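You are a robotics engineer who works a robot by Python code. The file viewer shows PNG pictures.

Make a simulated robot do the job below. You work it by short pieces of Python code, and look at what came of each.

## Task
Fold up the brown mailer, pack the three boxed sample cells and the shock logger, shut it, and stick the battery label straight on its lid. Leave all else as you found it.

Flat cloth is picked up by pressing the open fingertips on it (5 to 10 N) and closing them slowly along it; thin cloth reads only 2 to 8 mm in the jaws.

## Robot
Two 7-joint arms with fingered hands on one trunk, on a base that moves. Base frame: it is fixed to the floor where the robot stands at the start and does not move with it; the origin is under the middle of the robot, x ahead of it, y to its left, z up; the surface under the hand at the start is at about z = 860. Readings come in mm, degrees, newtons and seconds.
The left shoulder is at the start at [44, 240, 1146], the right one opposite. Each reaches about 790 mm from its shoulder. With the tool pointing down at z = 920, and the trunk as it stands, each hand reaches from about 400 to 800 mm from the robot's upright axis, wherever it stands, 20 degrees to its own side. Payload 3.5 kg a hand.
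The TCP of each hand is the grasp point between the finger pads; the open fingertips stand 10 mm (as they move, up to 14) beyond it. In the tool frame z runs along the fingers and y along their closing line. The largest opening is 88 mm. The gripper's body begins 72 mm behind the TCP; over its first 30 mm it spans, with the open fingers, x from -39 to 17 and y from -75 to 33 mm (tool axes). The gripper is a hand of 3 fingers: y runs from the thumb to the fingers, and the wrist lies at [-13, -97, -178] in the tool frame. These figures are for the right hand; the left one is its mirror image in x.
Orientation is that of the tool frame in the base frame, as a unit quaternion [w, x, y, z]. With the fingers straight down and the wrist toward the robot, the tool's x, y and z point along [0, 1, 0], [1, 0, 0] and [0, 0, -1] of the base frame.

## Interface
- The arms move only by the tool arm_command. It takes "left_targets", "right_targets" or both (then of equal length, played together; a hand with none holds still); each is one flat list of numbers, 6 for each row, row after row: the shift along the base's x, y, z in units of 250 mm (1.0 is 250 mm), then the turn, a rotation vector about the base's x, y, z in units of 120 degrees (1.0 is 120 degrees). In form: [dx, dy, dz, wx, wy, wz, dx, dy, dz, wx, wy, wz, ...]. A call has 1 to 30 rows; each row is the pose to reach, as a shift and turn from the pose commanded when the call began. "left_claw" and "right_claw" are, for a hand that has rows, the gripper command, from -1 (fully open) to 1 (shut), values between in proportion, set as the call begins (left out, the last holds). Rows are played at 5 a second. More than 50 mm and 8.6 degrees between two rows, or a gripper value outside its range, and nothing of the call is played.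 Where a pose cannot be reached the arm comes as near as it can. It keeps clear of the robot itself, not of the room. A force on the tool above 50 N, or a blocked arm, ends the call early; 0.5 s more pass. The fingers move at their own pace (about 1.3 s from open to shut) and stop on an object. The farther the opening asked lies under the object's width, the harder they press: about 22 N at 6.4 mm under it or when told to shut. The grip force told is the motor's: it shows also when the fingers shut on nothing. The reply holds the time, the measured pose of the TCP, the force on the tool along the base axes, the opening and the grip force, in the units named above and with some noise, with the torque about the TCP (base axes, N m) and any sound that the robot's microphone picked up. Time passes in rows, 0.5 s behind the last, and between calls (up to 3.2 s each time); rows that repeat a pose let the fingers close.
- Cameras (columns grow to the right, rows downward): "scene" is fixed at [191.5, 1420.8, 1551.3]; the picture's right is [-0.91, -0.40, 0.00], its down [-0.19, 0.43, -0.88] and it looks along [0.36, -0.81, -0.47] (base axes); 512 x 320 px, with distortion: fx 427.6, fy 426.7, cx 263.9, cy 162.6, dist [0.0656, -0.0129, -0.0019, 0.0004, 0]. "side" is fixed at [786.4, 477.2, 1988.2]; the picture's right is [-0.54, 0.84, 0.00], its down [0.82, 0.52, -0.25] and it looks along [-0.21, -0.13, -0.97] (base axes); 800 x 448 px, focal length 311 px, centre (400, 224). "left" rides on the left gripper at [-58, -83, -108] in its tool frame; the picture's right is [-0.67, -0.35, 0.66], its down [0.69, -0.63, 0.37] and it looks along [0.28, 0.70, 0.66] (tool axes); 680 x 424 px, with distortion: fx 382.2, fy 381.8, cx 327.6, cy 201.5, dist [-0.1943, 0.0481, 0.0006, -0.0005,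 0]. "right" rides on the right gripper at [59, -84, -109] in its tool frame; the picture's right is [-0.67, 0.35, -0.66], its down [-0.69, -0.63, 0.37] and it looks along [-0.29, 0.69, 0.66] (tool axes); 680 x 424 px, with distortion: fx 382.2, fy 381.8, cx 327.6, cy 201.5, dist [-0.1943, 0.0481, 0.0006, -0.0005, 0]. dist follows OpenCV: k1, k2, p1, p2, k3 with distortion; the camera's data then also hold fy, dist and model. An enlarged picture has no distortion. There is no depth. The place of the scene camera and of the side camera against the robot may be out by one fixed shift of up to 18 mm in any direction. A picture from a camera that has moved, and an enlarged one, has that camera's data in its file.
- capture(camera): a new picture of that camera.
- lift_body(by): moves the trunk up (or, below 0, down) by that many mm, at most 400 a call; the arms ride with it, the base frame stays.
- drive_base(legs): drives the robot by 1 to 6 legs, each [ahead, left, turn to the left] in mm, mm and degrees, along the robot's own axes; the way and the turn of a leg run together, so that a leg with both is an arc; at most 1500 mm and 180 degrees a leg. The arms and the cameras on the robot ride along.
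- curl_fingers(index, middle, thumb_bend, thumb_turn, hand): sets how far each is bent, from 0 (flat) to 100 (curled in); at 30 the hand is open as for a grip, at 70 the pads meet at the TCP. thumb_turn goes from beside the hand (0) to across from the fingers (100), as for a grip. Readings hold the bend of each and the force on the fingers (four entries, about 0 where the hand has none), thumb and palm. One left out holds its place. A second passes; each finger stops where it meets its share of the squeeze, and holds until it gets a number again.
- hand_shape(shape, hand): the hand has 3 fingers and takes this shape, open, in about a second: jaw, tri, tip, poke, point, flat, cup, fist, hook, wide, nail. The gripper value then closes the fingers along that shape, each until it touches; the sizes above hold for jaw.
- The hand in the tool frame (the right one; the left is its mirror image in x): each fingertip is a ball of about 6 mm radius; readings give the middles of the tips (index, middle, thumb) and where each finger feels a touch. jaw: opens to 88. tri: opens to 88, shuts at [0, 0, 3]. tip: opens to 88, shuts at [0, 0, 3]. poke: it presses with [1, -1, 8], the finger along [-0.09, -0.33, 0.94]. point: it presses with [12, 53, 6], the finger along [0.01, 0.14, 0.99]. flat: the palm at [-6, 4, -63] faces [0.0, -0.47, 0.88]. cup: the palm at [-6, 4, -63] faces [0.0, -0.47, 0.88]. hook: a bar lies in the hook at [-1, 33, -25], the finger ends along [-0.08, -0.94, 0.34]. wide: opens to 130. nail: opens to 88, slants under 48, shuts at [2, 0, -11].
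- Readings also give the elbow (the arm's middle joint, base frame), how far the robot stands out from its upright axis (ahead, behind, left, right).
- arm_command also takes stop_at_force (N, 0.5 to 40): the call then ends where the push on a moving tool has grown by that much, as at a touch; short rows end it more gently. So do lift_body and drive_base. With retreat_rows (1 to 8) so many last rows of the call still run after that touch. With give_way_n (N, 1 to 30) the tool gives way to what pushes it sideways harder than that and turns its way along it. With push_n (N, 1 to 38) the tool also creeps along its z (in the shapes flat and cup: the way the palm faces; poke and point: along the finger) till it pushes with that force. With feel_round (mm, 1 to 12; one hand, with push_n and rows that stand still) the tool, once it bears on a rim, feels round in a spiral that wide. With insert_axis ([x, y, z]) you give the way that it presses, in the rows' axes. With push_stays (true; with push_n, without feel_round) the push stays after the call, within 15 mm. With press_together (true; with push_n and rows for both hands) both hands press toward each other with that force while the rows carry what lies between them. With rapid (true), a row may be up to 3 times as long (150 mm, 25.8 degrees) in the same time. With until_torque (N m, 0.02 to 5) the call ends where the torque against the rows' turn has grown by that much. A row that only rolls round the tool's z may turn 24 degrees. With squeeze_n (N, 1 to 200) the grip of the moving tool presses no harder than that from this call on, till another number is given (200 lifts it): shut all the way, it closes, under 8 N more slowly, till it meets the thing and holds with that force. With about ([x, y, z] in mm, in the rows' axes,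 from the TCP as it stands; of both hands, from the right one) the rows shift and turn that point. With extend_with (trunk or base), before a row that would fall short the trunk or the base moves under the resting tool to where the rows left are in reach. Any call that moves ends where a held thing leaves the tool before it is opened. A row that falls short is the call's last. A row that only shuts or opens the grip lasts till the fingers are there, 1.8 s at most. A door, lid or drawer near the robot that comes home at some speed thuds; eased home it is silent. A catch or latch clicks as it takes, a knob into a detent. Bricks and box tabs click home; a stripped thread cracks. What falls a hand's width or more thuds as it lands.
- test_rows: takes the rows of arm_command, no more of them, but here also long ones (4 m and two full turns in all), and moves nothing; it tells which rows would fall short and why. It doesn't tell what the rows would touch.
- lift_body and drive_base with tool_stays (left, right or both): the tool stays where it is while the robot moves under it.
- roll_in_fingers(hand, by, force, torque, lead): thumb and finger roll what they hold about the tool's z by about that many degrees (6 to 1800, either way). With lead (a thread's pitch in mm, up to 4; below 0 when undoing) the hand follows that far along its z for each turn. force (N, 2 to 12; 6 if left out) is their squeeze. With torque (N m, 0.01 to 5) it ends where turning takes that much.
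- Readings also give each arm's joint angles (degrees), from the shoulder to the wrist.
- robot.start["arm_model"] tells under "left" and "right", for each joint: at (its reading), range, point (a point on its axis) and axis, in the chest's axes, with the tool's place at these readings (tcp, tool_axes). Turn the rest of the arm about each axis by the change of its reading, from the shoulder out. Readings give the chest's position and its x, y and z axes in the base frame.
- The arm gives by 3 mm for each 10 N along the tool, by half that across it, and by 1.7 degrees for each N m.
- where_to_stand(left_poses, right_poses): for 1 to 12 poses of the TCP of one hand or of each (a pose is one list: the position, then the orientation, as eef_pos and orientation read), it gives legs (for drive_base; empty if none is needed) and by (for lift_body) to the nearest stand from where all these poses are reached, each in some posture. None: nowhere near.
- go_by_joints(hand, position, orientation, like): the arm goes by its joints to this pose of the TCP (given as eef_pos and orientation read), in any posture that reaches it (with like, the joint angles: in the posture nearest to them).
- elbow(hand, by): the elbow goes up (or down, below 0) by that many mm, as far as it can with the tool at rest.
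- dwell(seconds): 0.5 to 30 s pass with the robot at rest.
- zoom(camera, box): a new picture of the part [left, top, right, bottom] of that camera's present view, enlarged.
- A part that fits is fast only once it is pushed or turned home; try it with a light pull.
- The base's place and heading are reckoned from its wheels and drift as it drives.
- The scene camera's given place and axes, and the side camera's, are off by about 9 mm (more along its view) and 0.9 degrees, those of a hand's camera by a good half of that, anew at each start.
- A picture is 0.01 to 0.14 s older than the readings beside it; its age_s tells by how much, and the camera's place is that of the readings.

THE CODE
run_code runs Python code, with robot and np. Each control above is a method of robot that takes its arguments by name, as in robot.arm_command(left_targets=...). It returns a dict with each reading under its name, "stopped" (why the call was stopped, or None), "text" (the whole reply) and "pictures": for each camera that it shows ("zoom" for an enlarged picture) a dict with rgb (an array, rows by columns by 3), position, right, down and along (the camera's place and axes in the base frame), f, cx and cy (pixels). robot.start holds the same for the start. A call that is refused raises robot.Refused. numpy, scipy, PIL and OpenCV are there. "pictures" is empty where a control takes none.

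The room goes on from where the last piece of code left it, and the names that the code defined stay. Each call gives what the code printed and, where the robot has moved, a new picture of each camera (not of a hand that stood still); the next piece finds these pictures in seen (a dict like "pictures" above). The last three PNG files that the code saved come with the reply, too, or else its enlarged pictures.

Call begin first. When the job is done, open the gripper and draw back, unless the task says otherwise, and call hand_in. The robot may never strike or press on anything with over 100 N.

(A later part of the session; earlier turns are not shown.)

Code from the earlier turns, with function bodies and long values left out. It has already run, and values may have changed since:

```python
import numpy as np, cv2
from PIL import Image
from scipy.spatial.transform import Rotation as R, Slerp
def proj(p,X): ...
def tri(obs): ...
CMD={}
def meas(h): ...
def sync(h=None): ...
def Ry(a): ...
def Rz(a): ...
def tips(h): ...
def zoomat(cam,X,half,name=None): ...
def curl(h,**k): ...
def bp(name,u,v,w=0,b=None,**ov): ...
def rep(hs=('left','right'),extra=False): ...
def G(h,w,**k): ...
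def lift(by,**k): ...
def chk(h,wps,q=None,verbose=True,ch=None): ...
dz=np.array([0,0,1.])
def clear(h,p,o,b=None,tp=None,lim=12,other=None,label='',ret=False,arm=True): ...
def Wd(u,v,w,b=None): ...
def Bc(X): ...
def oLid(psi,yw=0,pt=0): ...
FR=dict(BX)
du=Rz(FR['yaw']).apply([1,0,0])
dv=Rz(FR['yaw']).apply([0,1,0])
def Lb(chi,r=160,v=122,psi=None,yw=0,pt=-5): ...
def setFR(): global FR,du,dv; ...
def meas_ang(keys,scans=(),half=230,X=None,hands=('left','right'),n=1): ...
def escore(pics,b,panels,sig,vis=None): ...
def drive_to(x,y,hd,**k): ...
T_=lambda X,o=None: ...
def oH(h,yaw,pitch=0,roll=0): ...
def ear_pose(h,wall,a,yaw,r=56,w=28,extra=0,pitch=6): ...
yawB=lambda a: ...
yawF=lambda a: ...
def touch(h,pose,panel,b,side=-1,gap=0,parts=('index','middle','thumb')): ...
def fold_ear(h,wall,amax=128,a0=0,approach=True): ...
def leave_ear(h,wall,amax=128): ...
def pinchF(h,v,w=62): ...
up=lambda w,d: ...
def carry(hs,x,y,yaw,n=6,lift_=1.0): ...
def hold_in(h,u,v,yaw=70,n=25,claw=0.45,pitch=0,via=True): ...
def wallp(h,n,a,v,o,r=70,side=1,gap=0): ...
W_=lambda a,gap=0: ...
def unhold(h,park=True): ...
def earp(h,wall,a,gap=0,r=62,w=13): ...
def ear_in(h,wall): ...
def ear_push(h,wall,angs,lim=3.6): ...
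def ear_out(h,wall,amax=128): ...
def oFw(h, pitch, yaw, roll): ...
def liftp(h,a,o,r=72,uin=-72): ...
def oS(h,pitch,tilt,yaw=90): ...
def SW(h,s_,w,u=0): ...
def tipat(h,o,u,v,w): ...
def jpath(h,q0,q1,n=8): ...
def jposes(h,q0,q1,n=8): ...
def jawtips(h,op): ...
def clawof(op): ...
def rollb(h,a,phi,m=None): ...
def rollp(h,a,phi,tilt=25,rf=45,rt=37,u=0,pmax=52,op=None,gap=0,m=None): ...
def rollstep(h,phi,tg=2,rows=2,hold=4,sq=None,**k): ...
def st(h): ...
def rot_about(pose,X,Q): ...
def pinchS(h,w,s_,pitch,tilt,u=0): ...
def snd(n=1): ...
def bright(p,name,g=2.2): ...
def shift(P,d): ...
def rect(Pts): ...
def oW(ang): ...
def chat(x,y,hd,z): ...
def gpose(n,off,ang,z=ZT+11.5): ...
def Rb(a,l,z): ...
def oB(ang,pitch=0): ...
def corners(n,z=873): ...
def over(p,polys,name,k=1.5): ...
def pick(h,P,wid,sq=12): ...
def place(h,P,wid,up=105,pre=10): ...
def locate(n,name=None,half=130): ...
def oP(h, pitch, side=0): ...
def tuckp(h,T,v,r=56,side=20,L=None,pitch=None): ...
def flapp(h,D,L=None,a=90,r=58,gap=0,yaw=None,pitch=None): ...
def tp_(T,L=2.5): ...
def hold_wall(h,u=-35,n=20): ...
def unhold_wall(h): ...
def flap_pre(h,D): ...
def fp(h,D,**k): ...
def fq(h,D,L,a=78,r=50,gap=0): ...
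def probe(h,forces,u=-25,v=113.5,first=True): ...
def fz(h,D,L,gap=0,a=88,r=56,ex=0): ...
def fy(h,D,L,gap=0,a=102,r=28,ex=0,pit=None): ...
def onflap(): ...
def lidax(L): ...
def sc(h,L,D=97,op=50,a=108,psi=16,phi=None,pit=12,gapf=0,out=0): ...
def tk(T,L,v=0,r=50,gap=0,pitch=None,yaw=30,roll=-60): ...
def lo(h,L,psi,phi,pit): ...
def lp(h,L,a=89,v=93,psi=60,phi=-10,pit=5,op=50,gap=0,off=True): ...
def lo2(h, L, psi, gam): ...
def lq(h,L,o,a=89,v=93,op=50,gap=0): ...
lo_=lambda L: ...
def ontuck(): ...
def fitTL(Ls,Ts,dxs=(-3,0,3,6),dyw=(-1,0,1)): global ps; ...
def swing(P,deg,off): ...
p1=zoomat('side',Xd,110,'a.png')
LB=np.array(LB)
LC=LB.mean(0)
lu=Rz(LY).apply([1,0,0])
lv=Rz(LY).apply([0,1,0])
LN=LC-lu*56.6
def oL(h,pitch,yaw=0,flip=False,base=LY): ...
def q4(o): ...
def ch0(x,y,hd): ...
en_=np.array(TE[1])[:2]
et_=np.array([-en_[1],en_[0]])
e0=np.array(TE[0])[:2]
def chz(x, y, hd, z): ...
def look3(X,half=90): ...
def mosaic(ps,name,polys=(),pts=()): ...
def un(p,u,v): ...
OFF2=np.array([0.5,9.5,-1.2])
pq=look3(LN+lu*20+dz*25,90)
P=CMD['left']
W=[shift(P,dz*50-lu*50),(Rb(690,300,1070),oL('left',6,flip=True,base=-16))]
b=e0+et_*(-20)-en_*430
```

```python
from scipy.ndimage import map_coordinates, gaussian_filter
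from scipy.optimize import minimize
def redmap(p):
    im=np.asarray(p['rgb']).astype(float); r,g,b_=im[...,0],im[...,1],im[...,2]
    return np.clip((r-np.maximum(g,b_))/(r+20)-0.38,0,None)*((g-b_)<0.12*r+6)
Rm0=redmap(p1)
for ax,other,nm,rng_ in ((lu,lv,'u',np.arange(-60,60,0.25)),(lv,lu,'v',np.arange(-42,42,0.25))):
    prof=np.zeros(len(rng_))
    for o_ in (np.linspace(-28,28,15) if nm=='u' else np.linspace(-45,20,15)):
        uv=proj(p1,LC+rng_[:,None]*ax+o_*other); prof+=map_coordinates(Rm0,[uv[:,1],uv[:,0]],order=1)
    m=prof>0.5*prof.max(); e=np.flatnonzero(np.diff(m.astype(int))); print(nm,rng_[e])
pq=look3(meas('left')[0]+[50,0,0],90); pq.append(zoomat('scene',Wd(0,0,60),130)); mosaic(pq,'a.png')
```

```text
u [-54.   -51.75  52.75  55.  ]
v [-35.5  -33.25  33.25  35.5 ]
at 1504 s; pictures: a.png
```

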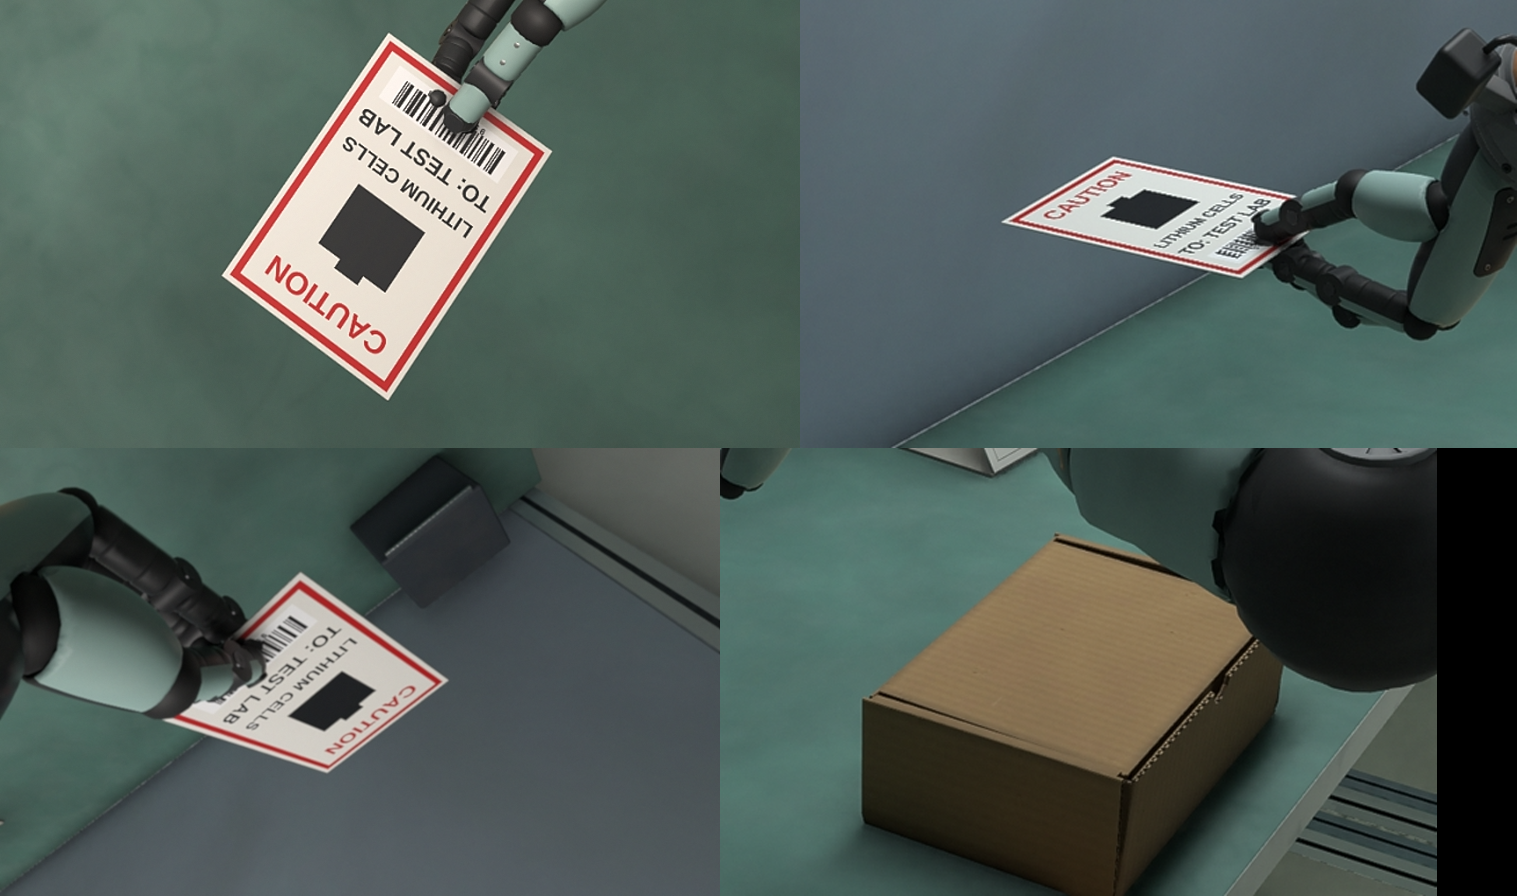

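```python
BAND=np.array([[u,s*34.4,0] for u in np.linspace(-53.4,53.4,40) for s in (1,-1)]+[[s*53.4,v,0] for v in np.linspace(-34.4,34.4,26) for s in (1,-1)])
CORN=np.array([[-56.6,-38,0],[-56.6,38,0],[56.6,38,0],[56.6,-38,0]])
def fitlab(pics,c,Q,sigs=(8,3,1.2),dof=(0,1,2,3,4,5),offs=None):
    c=np.array(c,float); offs=offs or [np.zeros(3)]*len(pics)
    reds=[np.minimum(redmap(p),0.15) for p in pics]
    for sg in sigs:
        M=[gaussian_filter(r_,sg*r_.shape[0]/448) for r_ in reds]
        def un_(x):
            z=np.zeros(6); z[list(dof)]=x; return c+z[:3],R.from_rotvec(np.radians(z[3:]))*Q
        def f(x):
            cc,QQ=un_(x); X=cc+QQ.apply(BAND); t=0
            for p,m,o_ in zip(pics,M,offs):
                uv=proj(p,X+o_); t+=map_coordinates(m,[uv[:,1],uv[:,0]],order=1).mean()
            return -t*100
        r=minimize(f,np.zeros(len(dof)),method='Nelder-Mead',options=dict(initial_simplex=np.vstack([np.zeros(len(dof)),np.eye(len(dof))*sg*0.5]),xatol=0.02,fatol=1e-4,maxfev=2500))
        c,Q=un_(r.x)
    return c,Q,-r.fun
def eul(Q): return Q.as_euler('ZYX',degrees=True).round(1)  # yaw, pitch(+ = nose down), roll
cs_=[(389,33),(552,152),(388,400),(222,275)]; cc_=[None,(1243-800,278),(1002-800,222),(1113-800,156)]
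Xs=[tri([(pq[0],*un(pq[0],*a)),(pq[1],*un(pq[1],*b))])[0] for a,b in zip(cs_[1:],cc_[1:])]; print(np.round(Xs,1))
ex=Xs[1]-Xs[0]; ey=Xs[1]-Xs[2]; ex/=np.linalg.norm(ex); ez=np.cross(ex,ey); ez/=np.linalg.norm(ez)
cL,QL,sco=fitlab(pq[:2],(Xs[0]+Xs[2])/2,R.from_matrix(np.array([ex,np.cross(ez,ex),ez]).T),sigs=(3,1.2)); print(cL.round(1),eul(QL),sco)
c2,Q2,sco=fitlab(pq[2:3],cL+[0,5,0],QL); print('hand cam',c2.round(1),eul(Q2),sco)
p,o=meas('left'); print('in hand (fixed cams)',o.inv().apply(cL-p).round(1),'hand cam',o.inv().apply(c2-p).round(1))
mosaic(pq[:2],'a.png',[cL+QL.apply(CORN)],tips('left')); mosaic(pq[2:3],'b.png',[c2+Q2.apply(CORN)],tips('left'))
```

```text
[[ 643.3  638.4 1144.1]
 [ 756.6  629.3 1145. ]
 [ 750.5  553.8 1146.2]]
[ 697.2  596.1 1145.1] [-4.5 -0.2 -0.5] 18.585184528957967
hand cam [ 705.6  594.8 1133.6] [-5.   0.3 -7.8] 8.338264250907953
in hand (fixed cams) [ 4.9 -8.  48.7] hand cam [ 5.6  2.6 58.2]
at 1504 s; pictures: a.png, b.png
```

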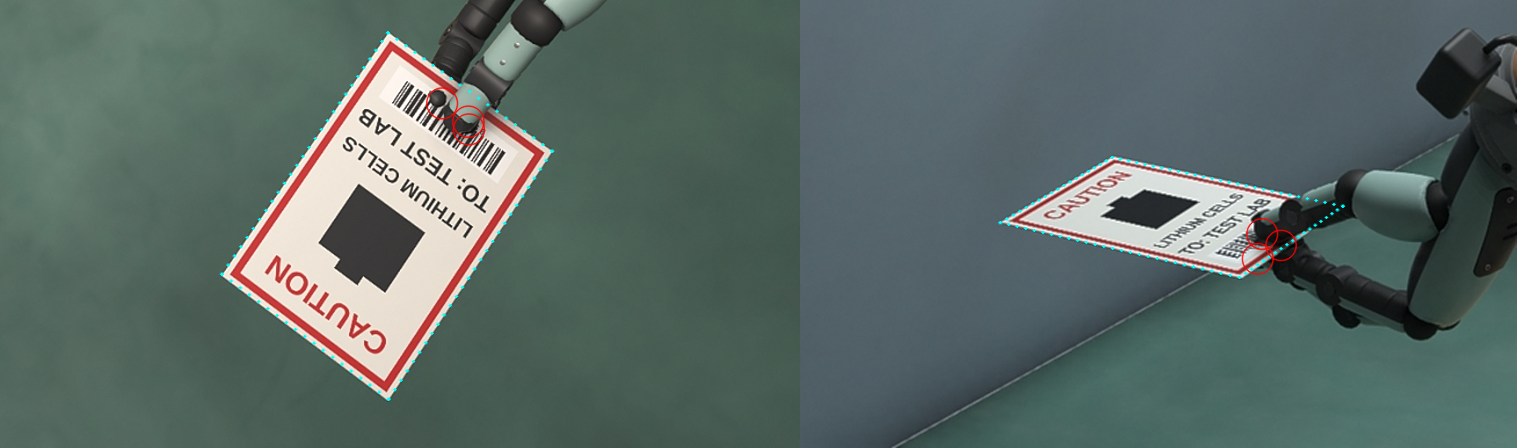

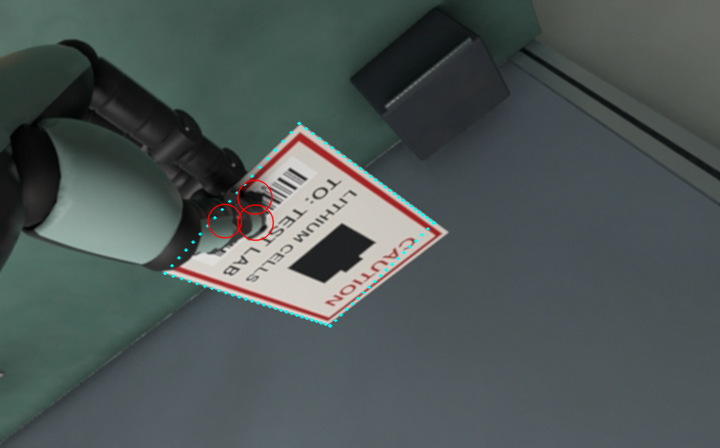

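```python
def labhand(c,Q):
    p,o=meas('left'); return o.inv().apply(c-p),o.inv()*Q
HL=labhand(cL,QL)
WLID=Bc(bp('Lid',157.5+19,-20,-1.5))[2]; print('lid top at far edge',WLID,Bc(bp('Lid',157.5+132,-20,-1.5)),Bc(bp('Lid',157.5,0,0)),Bc(bp('Lid',307.5,0,0)))
def labtarget(tilt,gap,u=56.0,v=-20.2,dyaw=0):
    Q=Rz(FR['yaw']+dyaw)*Ry(tilt); return Wd(u,v,WLID+gap)-Q.apply([56.6,0,0]),Q
def handfor(c,Q): o=Q*HL[1].inv(); return (c-o.apply(HL[0]),o)
W=[handfor(*labtarget(8,110,v=120,u=110)),handfor(*labtarget(14,70)),handfor(*labtarget(18,30))]
chk('left',W+[handfor(*labtarget(18,0)),shift(handfor(*labtarget(18,0)),-du*60)])
for g in (30,0): clear('left',*handfor(*labtarget(18,g)),lim=25)
best=[]
for yaw in (0,20,40,60):
  for pit in (0,20,40):
    o=oH('right',yaw,pit,0); 
    for u,v,w in ((-20,-200,150),(20,-200,150),(20,-220,120),(60,-200,150)):
        p=Wd(u,v,w); cp=p+o.apply([59,-84,-109]); X=o.inv().apply(Wd(0,-20,90)-cp)
        al=np.array([-.29,.69,.66]); px=327.6+382*(X@[-.67,.35,-.66])/(X@al); py=201.5+382*(X@[-.69,-.63,.37])/(X@al)
        best.append((np.hypot(px-180,py-200),yaw,pit,u,v,w,px,py))
best.sort(); print(np.round(best[:6]))
```

```text
lid top at far edge 81.4 [-54.6 -20.   80.6] [77.4 -0.  80. ] [-72.6  -0.   78.9]
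chk left ok (30, 0, [65.0, 54.0, -64.0, 114.0, 70.0, -95.0, -76.0]) end [  70.   30.  -80.  113.   76. -110.  -46.] elbow [ 288.  668. 1167.]
 left clear
 left middle1/F:9 middle0/F:9 middle1/Lid:10 middle1/T:10 middle0/Lid:12 middle0/T:12 middle2/Lid:13 index1/F:16 index0/F:16
[[  30.   60.   40.  -20. -200.  150.  166.  173.]
 [  85.   60.   40.   20. -200.  150.  119.  142.]
 [  95.   60.   20.  -20. -200.  150.  225.  116.]
 [ 106.   60.   40.   20. -220.  120.  145.  100.]
 [ 113.   60.   20.   20. -200.  150.  178.   87.]
 [ 121.   40.   40.  -20. -200.  150.   86.  123.]]
at 1504 s; pictures: none, as the robot has not moved
```

```python
PRv=(Wd(-30,-215,160),oH('right',58,38,0))
chk('right',[PRv]); clear('right',*PRv,lim=40,other=W[-1])
G('left',W,mm=16,dg=4,hold=2,soft=True)
G('right',PRv,mm=30,dg=7,hold=1)
def seelab(guess=None,name='a.png',use=(0,1,2)):
    global cL,QL,pq
    p,o=meas('left'); c,Q=guess or (p+o.apply(HL[0]),o*HL[1])
    pq=[zoomat('side',Wd(0,0,95),135),zoomat('scene',c,100),zoomat('right',c,100),zoomat('left',c,100)]
    return c,Q
c,Q=seelab(); mosaic(pq,'a.png',[c+Q.apply(CORN)])
```

```text
chk right ok (13, 0, [8.0, 59.0, 0.0, 131.0, 46.0, -59.0, 52.0]) end [ 30.  54. -30.  97. 123. -37. -47.] elbow [  17.  -60. 1101.]
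 right clear
L [ 418.7  374.6 1004.3] z [ 0.9  -0.13 -0.41] F [0.09, -0.05, -0.02] ff [5.8, 2.3, 0.0, 0.0, 8.1, 0.0] op 0.0 err [ 0.   0.1 -1.1] 0.3 
R [ 402.8  176.5 1026.4] z [ 0.41  0.47 -0.79] F [-0.2, 0.0, -0.6] ff [0.1, 0.0, 0.0, 0.0, 0.0, 0.1] op 86.0 err [-0.5  0.9  2.4] 0.3
at 1514 s; pictures: scene, right, left, side, a.png
```

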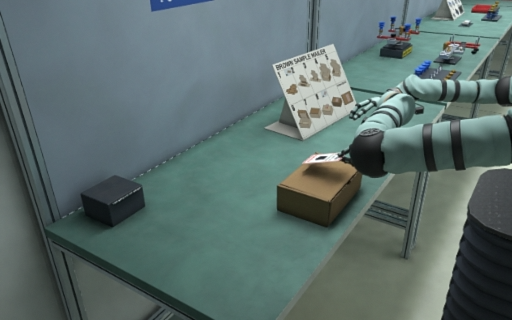

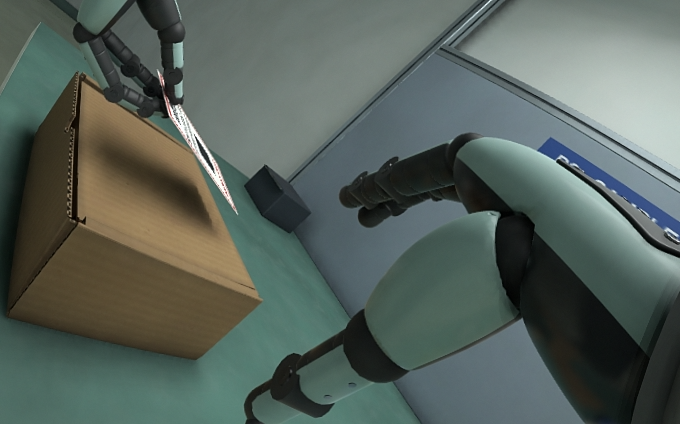

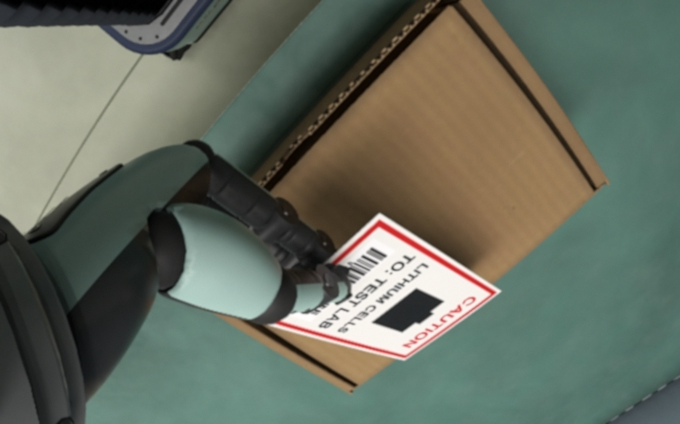

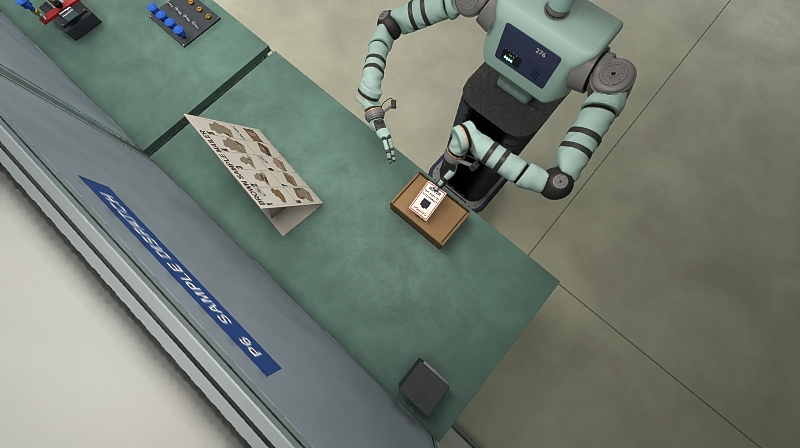

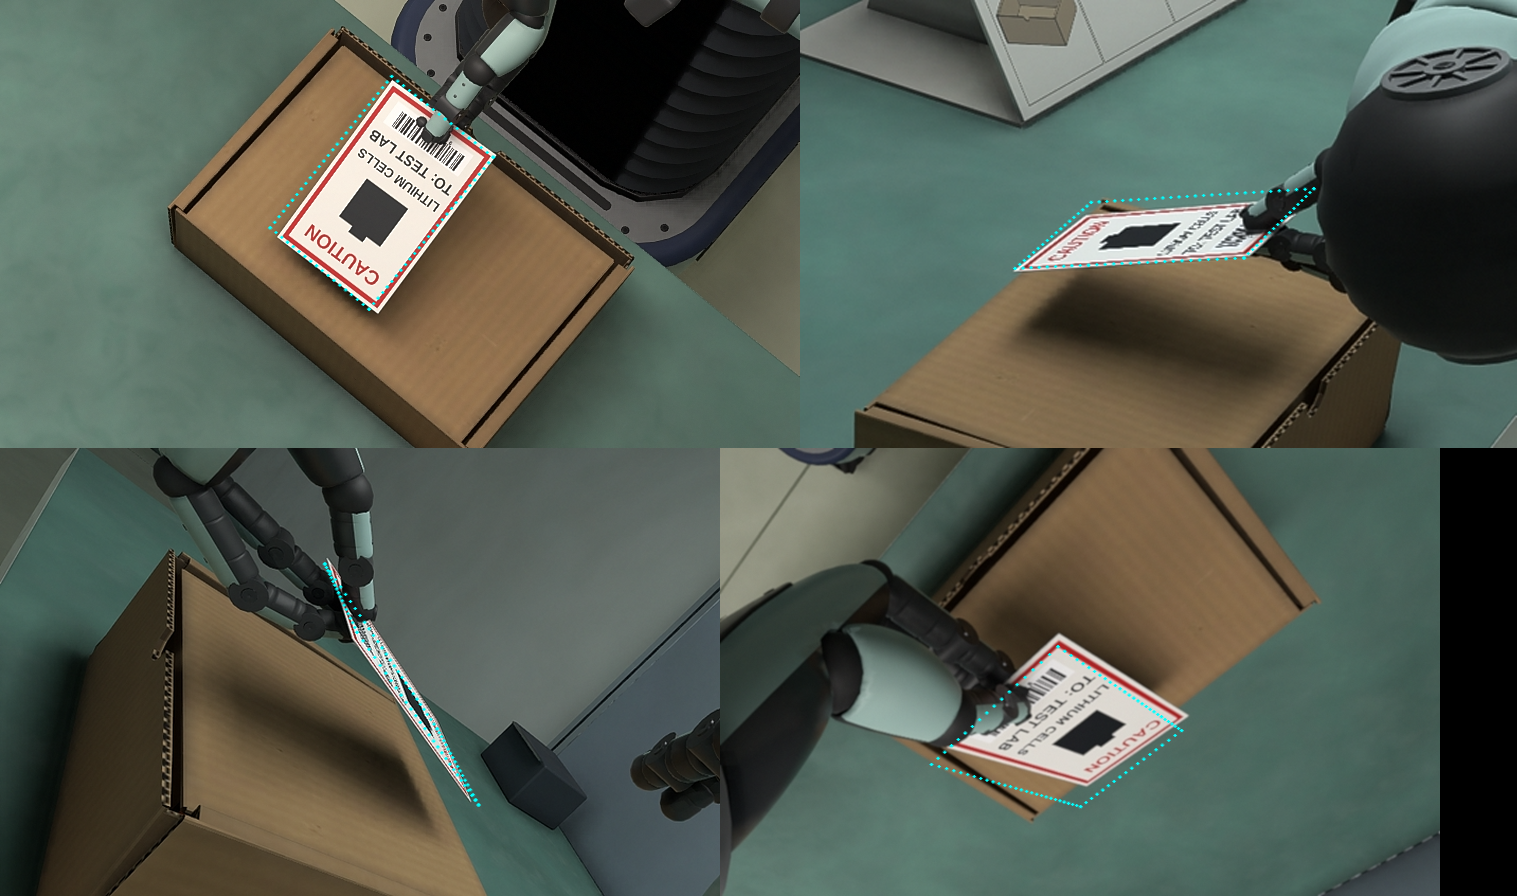

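```python
def labrep(c,Q):
    Qb=Rz(-FR['yaw'])*Q; K=Bc(c+Q.apply(CORN)); print('label yaw,pitch,roll',eul(Qb),'centre',Bc(c),'far edge',((K[2]+K[3])/2).round(1),'far corners w',K[2,2],K[3,2],'near edge',((K[0]+K[1])/2).round(1))
def boxortho(p,w=81,s=4,name=None,hu=100,hv=140):
    U,V=np.meshgrid(hu-(np.arange(2*hu*s)+.5)/s,hv-(np.arange(2*hv*s)+.5)/s,indexing='ij')
    Pw=Rz(FR['yaw']).apply(np.stack([U.ravel(),V.ravel(),0*U.ravel()],1))+Wd(0,0,w); uv=proj(p,Pw).astype(np.float32)
    im=cv2.remap(np.asarray(p['rgb']).astype(np.uint8),uv[:,0].reshape(U.shape),uv[:,1].reshape(U.shape),cv2.INTER_CUBIC)
    if name: Image.fromarray(im).save(name)
    return im,U[:,0],V[0]
def lidedges(p):
    im,U,V=boxortho(p); g=gaussian_filter(im.astype(float).mean(2),1.5); out={}
    for nm,lo_v,hi_v in (('L',102,114),('R',-114,-102)):
        j=np.flatnonzero((V>lo_v)&(V<hi_v)); i=np.flatnonzero((U>-55)&(U<62))[::8]; vv=V[j][g[np.ix_(i,j)].argmin(1)]; k=np.polyfit(U[i],vv,1); out[nm]=(round(np.degrees(k[0]),2),round(k[1],1))
    gu=np.gradient(g,axis=0)
    for nm,lo_u,hi_u,sg in (('B',70,86,1),('F',-80,-66,-1)):
        i=np.flatnonzero((U>lo_u)&(U<hi_u)); j=np.flatnonzero((abs(V)<100)&((V>45)|(V<-70)))[::8]; uu=U[i][(sg*gu[np.ix_(i,j)]).argmax(0)]; k=np.polyfit(V[j],uu,1); out[nm]=(round(-np.degrees(k[0]),2),round(k[1],1))
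    print(out); return out
pside=zoomat('side',Wd(0,0,85),160)
lidedges(pside); boxortho(pside,name='b.png')
cL,QL,sco=fitlab(pq[:2],c,Q); labrep(cL,QL); print(sco)
mosaic(pq,'a.png',[cL+QL.apply(CORN)])
```

```text
{'L': (np.float64(-0.05), np.float64(109.1)), 'R': (np.float64(-0.97), np.float64(-108.8)), 'B': (np.float64(-0.01), np.float64(77.4)), 'F': (np.float64(-0.04), np.float64(-72.2))}
label yaw,pitch,roll [ 2.6 18.2  4.6] centre [  1.5 -16.4 126.3] far edge [ 55.2 -14.  108.6] far corners w 111.5 105.7 near edge [-52.2 -18.9 144. ]
13.654327347890163
at 1514 s; pictures: b.png, a.png
```

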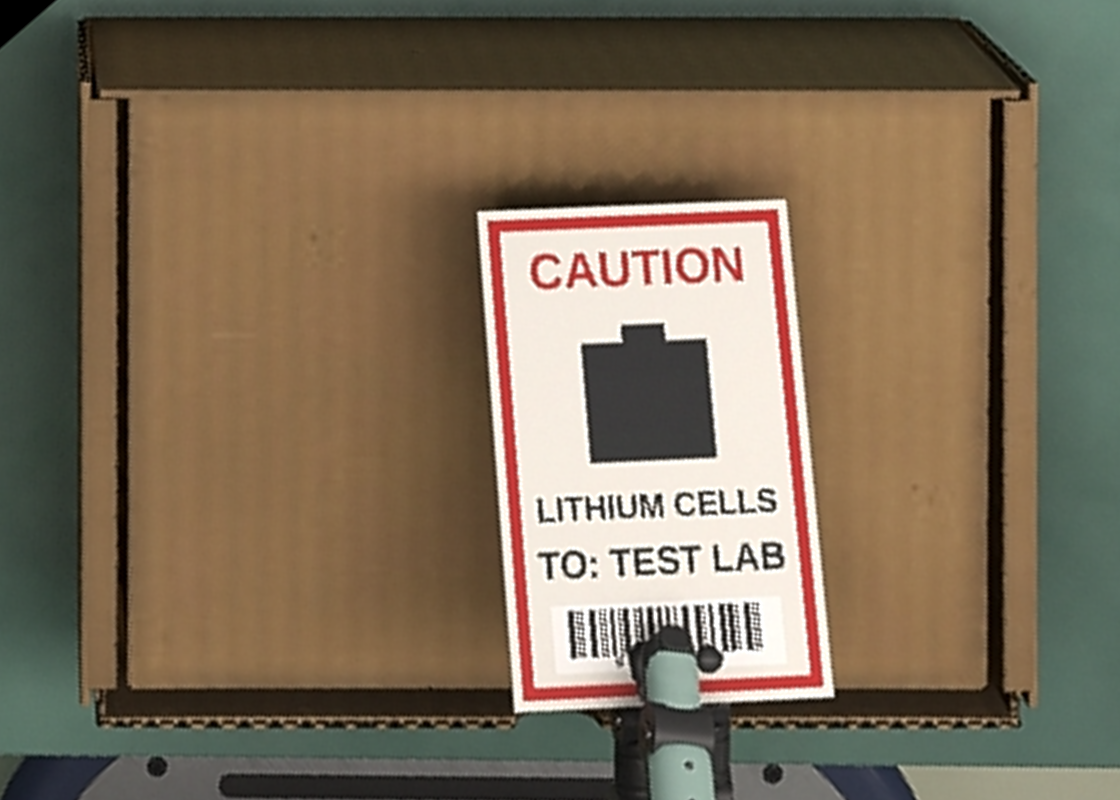

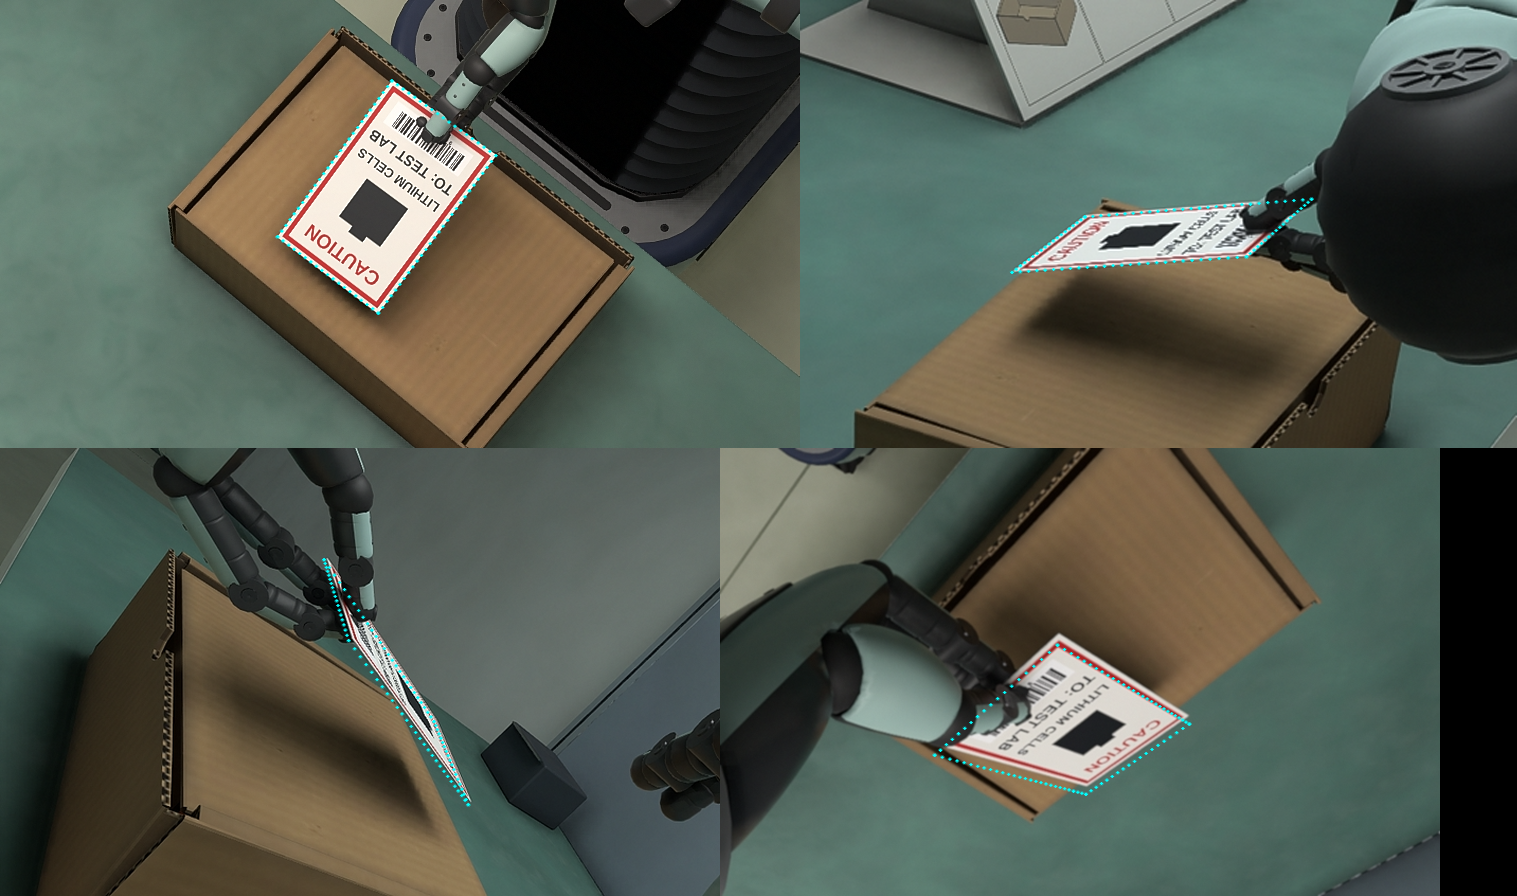

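```python
def servo(tilt,gap,u=57.5,v=-20.2,mm=4,**kw):
    global HL
    HL=labhand(cL,QL); sync('left'); T=handfor(*labtarget(tilt,gap,u=u,v=v))
    clear('left',T[0],T[1],lim=14)
    r=G('left',T,mm=mm,dg=2,hold=3,soft=True,**kw); return r
def meas_lab(guess=None):
    global cL,QL
    c,Q=seelab(guess); cL,QL,sco=fitlab(pq[:2],c,Q); labrep(cL,QL); mosaic(pq,'a.png',[cL+QL.apply(CORN)]); return sco
servo(18,9); meas_lab()
```

```text
left clear
L [419.2 374.3 987. ] z [ 0.9  -0.17 -0.4 ] F [-0.02, 0.2, -0.05] ff [5.8, 2.4, 0.0, 0.0, 8.2, 0.0] op 0.0 err [-1.3  1.3  1. ] 0.5 
label yaw,pitch,roll [ 0.3 18.   0.7] centre [  3.5 -19.9 108.7] far edge [ 57.4 -19.6  91.2] far corners w 91.7 90.8 near edge [-50.3 -20.1 126.2]
at 1516 s; pictures: scene, left, side, a.png
```

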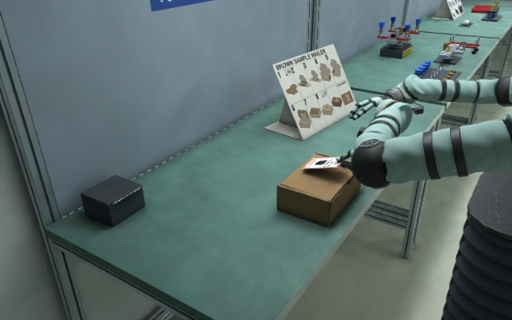

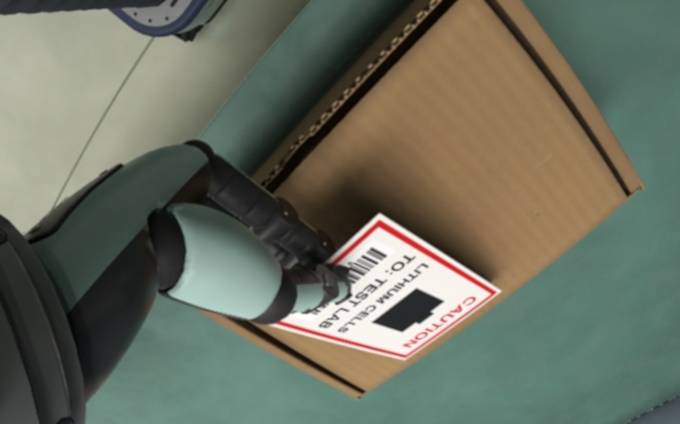

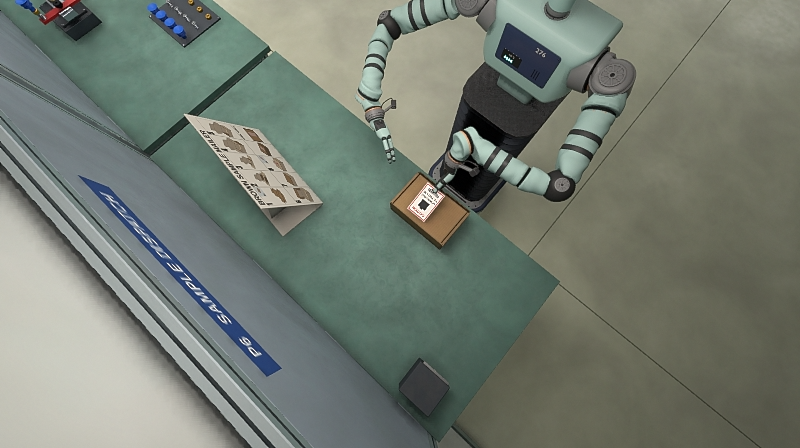

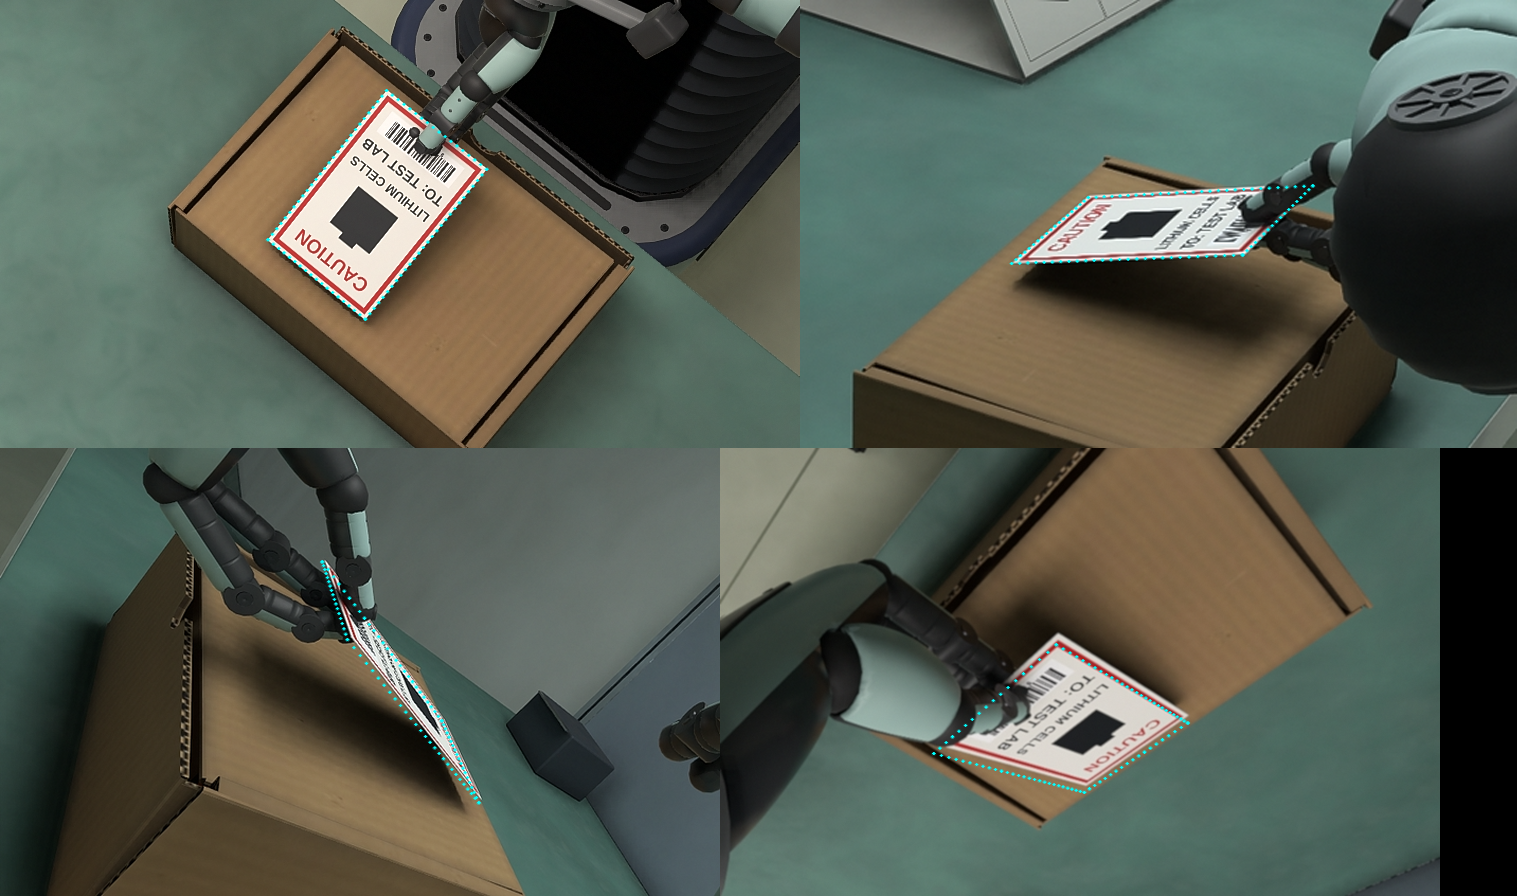

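```python
G('left',shift(CMD['left'],-dz*11.5),mm=2,hold=3,soft=True,stop_at_force=2.5); rep(['left'],extra=True); snd(1)
HL0=labhand(cL,QL) if False else None
c=cL-dz*11; Q=QL
meas_lab((c,Q)); clear('left',*meas('left'),lim=20)
```

```text
L [421.4 372.5 975.3] z [ 0.9  -0.17 -0.4 ] F [0.03, -0.01, 0.19] ff [5.9, 2.4, 0.1, 0.1, 8.2, 0.1] op 0.0 err [ 0.9 -0.5  0.8] 0.5 
L [421.4 372.5 975.3] z [ 0.9  -0.17 -0.4 ] F [0.03, -0.01, 0.19] ff [5.9, 2.4, 0.1, 0.1, 8.2, 0.1] op 0.0 err [ 0.9 -0.5  0.8] 0.5 
   g 6.9 bend [70.0, 70.0, 70.0, 100.0] tips [[424.6, 376.6, 971.4], [420.4, 362.1, 971.0], [425.7, 372.1, 978.6]] J [66.1, 30.5, -71.9, 103.0, 70.2, -99.4, -62.6] touch [[-4.7, -1.0, 2.9], [9.8, -0.4, 2.5], [-1.1, -1.1, 3.3]]
label yaw,pitch,roll [ 0.3 17.6  0.7] centre [  4.6 -19.9  98.1] far edge [ 58.6 -19.6  81. ] far corners w 81.4 80.5 near edge [-49.3 -20.1 115.2]
 left middle0/F:8 middle1/F:8 middle1/Lid:10 middle0/Lid:10 middle1/T:10 middle0/T:10 middle2/Lid:12 index1/F:16 index0/F:16
at 1518 s; pictures: scene, left, side, a.png
```

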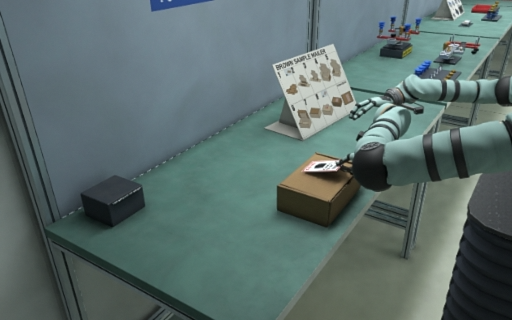

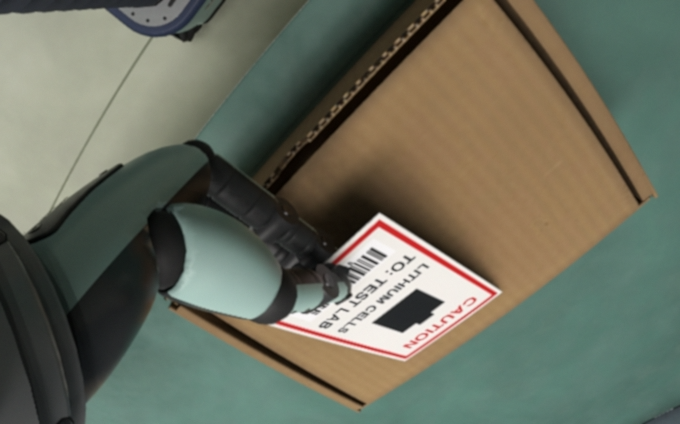

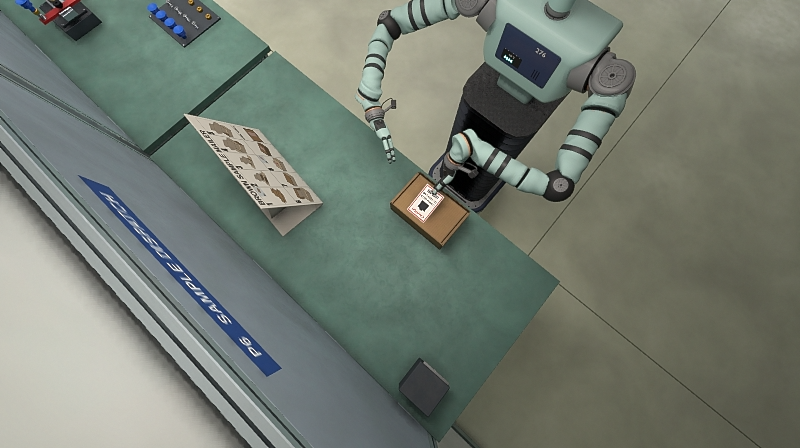

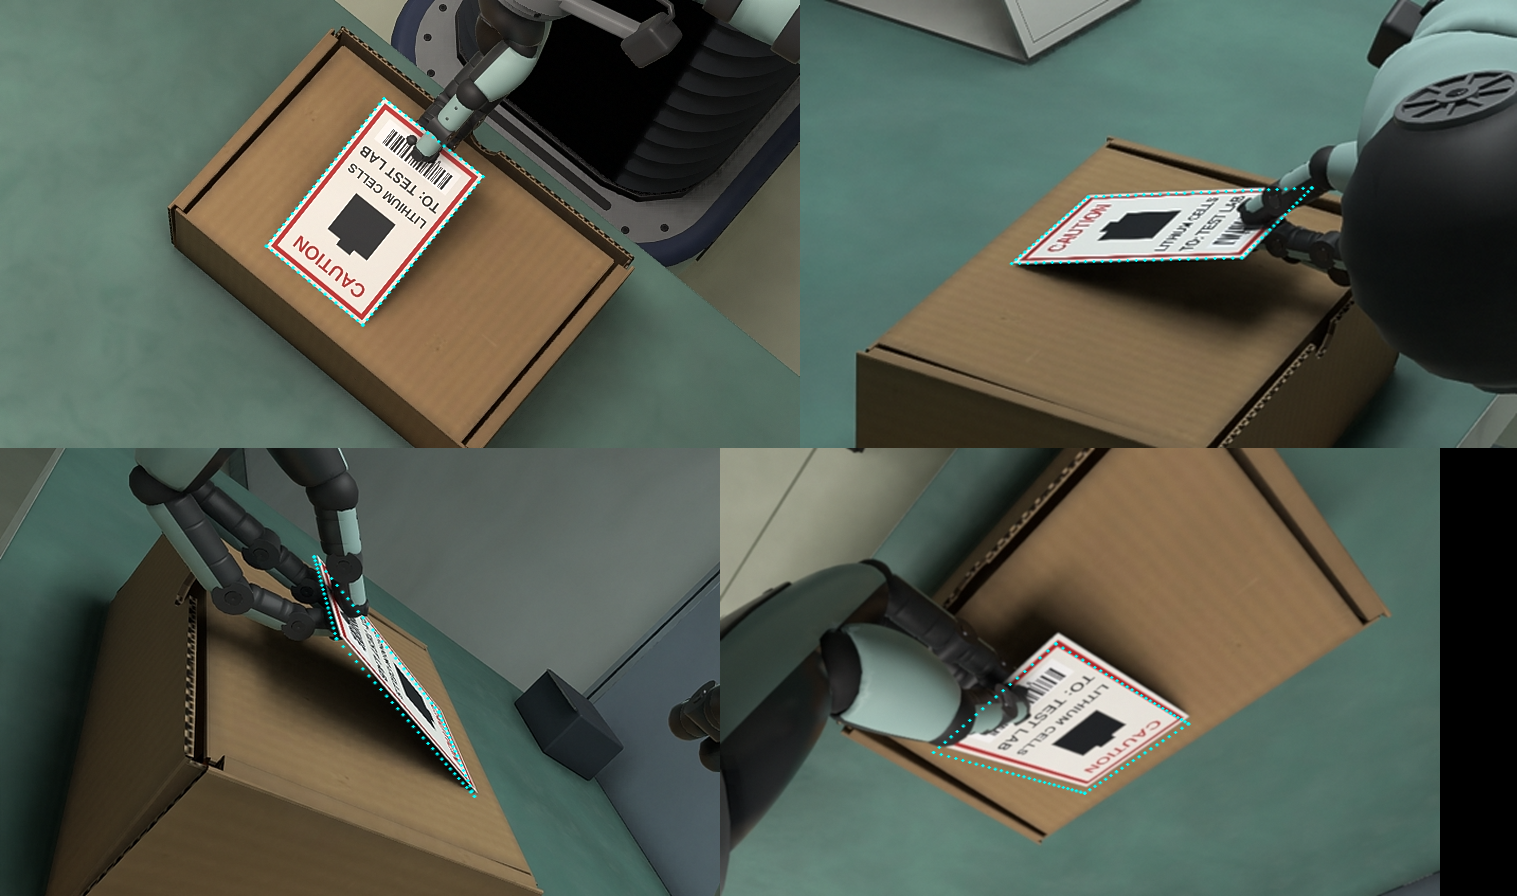

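```python
P=CMD['left']
G('left',(P[0]-dz*4-du*2,R.from_rotvec(dv*np.radians(2.5))*P[1]),mm=1.5,dg=1,hold=3,soft=True,stop_at_force=2.5)
meas_lab((cL-dz*2,QL)); clear('left',*meas('left'),lim=12)
r=curl('left',thumb_bend=58); print(r['stopped']); rep(['left'],extra=True); snd(1)
meas_lab((cL,QL))
```

```text
L [419.3 373.  971.3] z [ 0.88 -0.17 -0.44] F [0.44, -0.25, -0.12] ff [5.9, 2.4, 0.0, 0.0, 8.4, 0.0] op 0.0 err [ 0.8 -0.3  0.8] 0.4 
label yaw,pitch,roll [ 0.3 14.9  0.7] centre [  2.9 -20.7  95.4] far edge [ 57.6 -20.4  80.8] far corners w 81.3 80.4 near edge [-51.8 -21.  110. ]
 left middle0/F:6 middle1/F:6 middle1/Lid:7 middle1/T:7 middle2/Lid:9 middle0/Lid:9 middle0/T:9
None
L [419.3 373.  971.3] z [ 0.88 -0.17 -0.44] F [0.44, -0.25, -0.12] ff [0.1, 0.0, 0.0, 0.1, 0.0, 0.1] op 7.8 err [ 0.8 -0.3  0.8] 0.4 
   g 0.1 bend [70.0, 70.0, 60.0, 100.0] tips [[421.7, 378.1, 966.8], [419.5, 362.5, 966.6], [431.2, 371.5, 987.8]] J [66.1, 30.2, -71.6, 102.0, 72.5, -99.0, -63.7] touch [[-4.5, -0.2, 1.0], [11.0, 0.0, 2.9], [-0.8, -0.3, 2.9]]
label yaw,pitch,roll [ 1.  16.2  0. ] centre [  3.3 -18.3  96.6] far edge [ 57.6 -17.3  80.8] far corners w 80.8 80.8 near edge [-51.  -19.2 112.3]
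at 1520 s; pictures: scene, left, side, a.png
```

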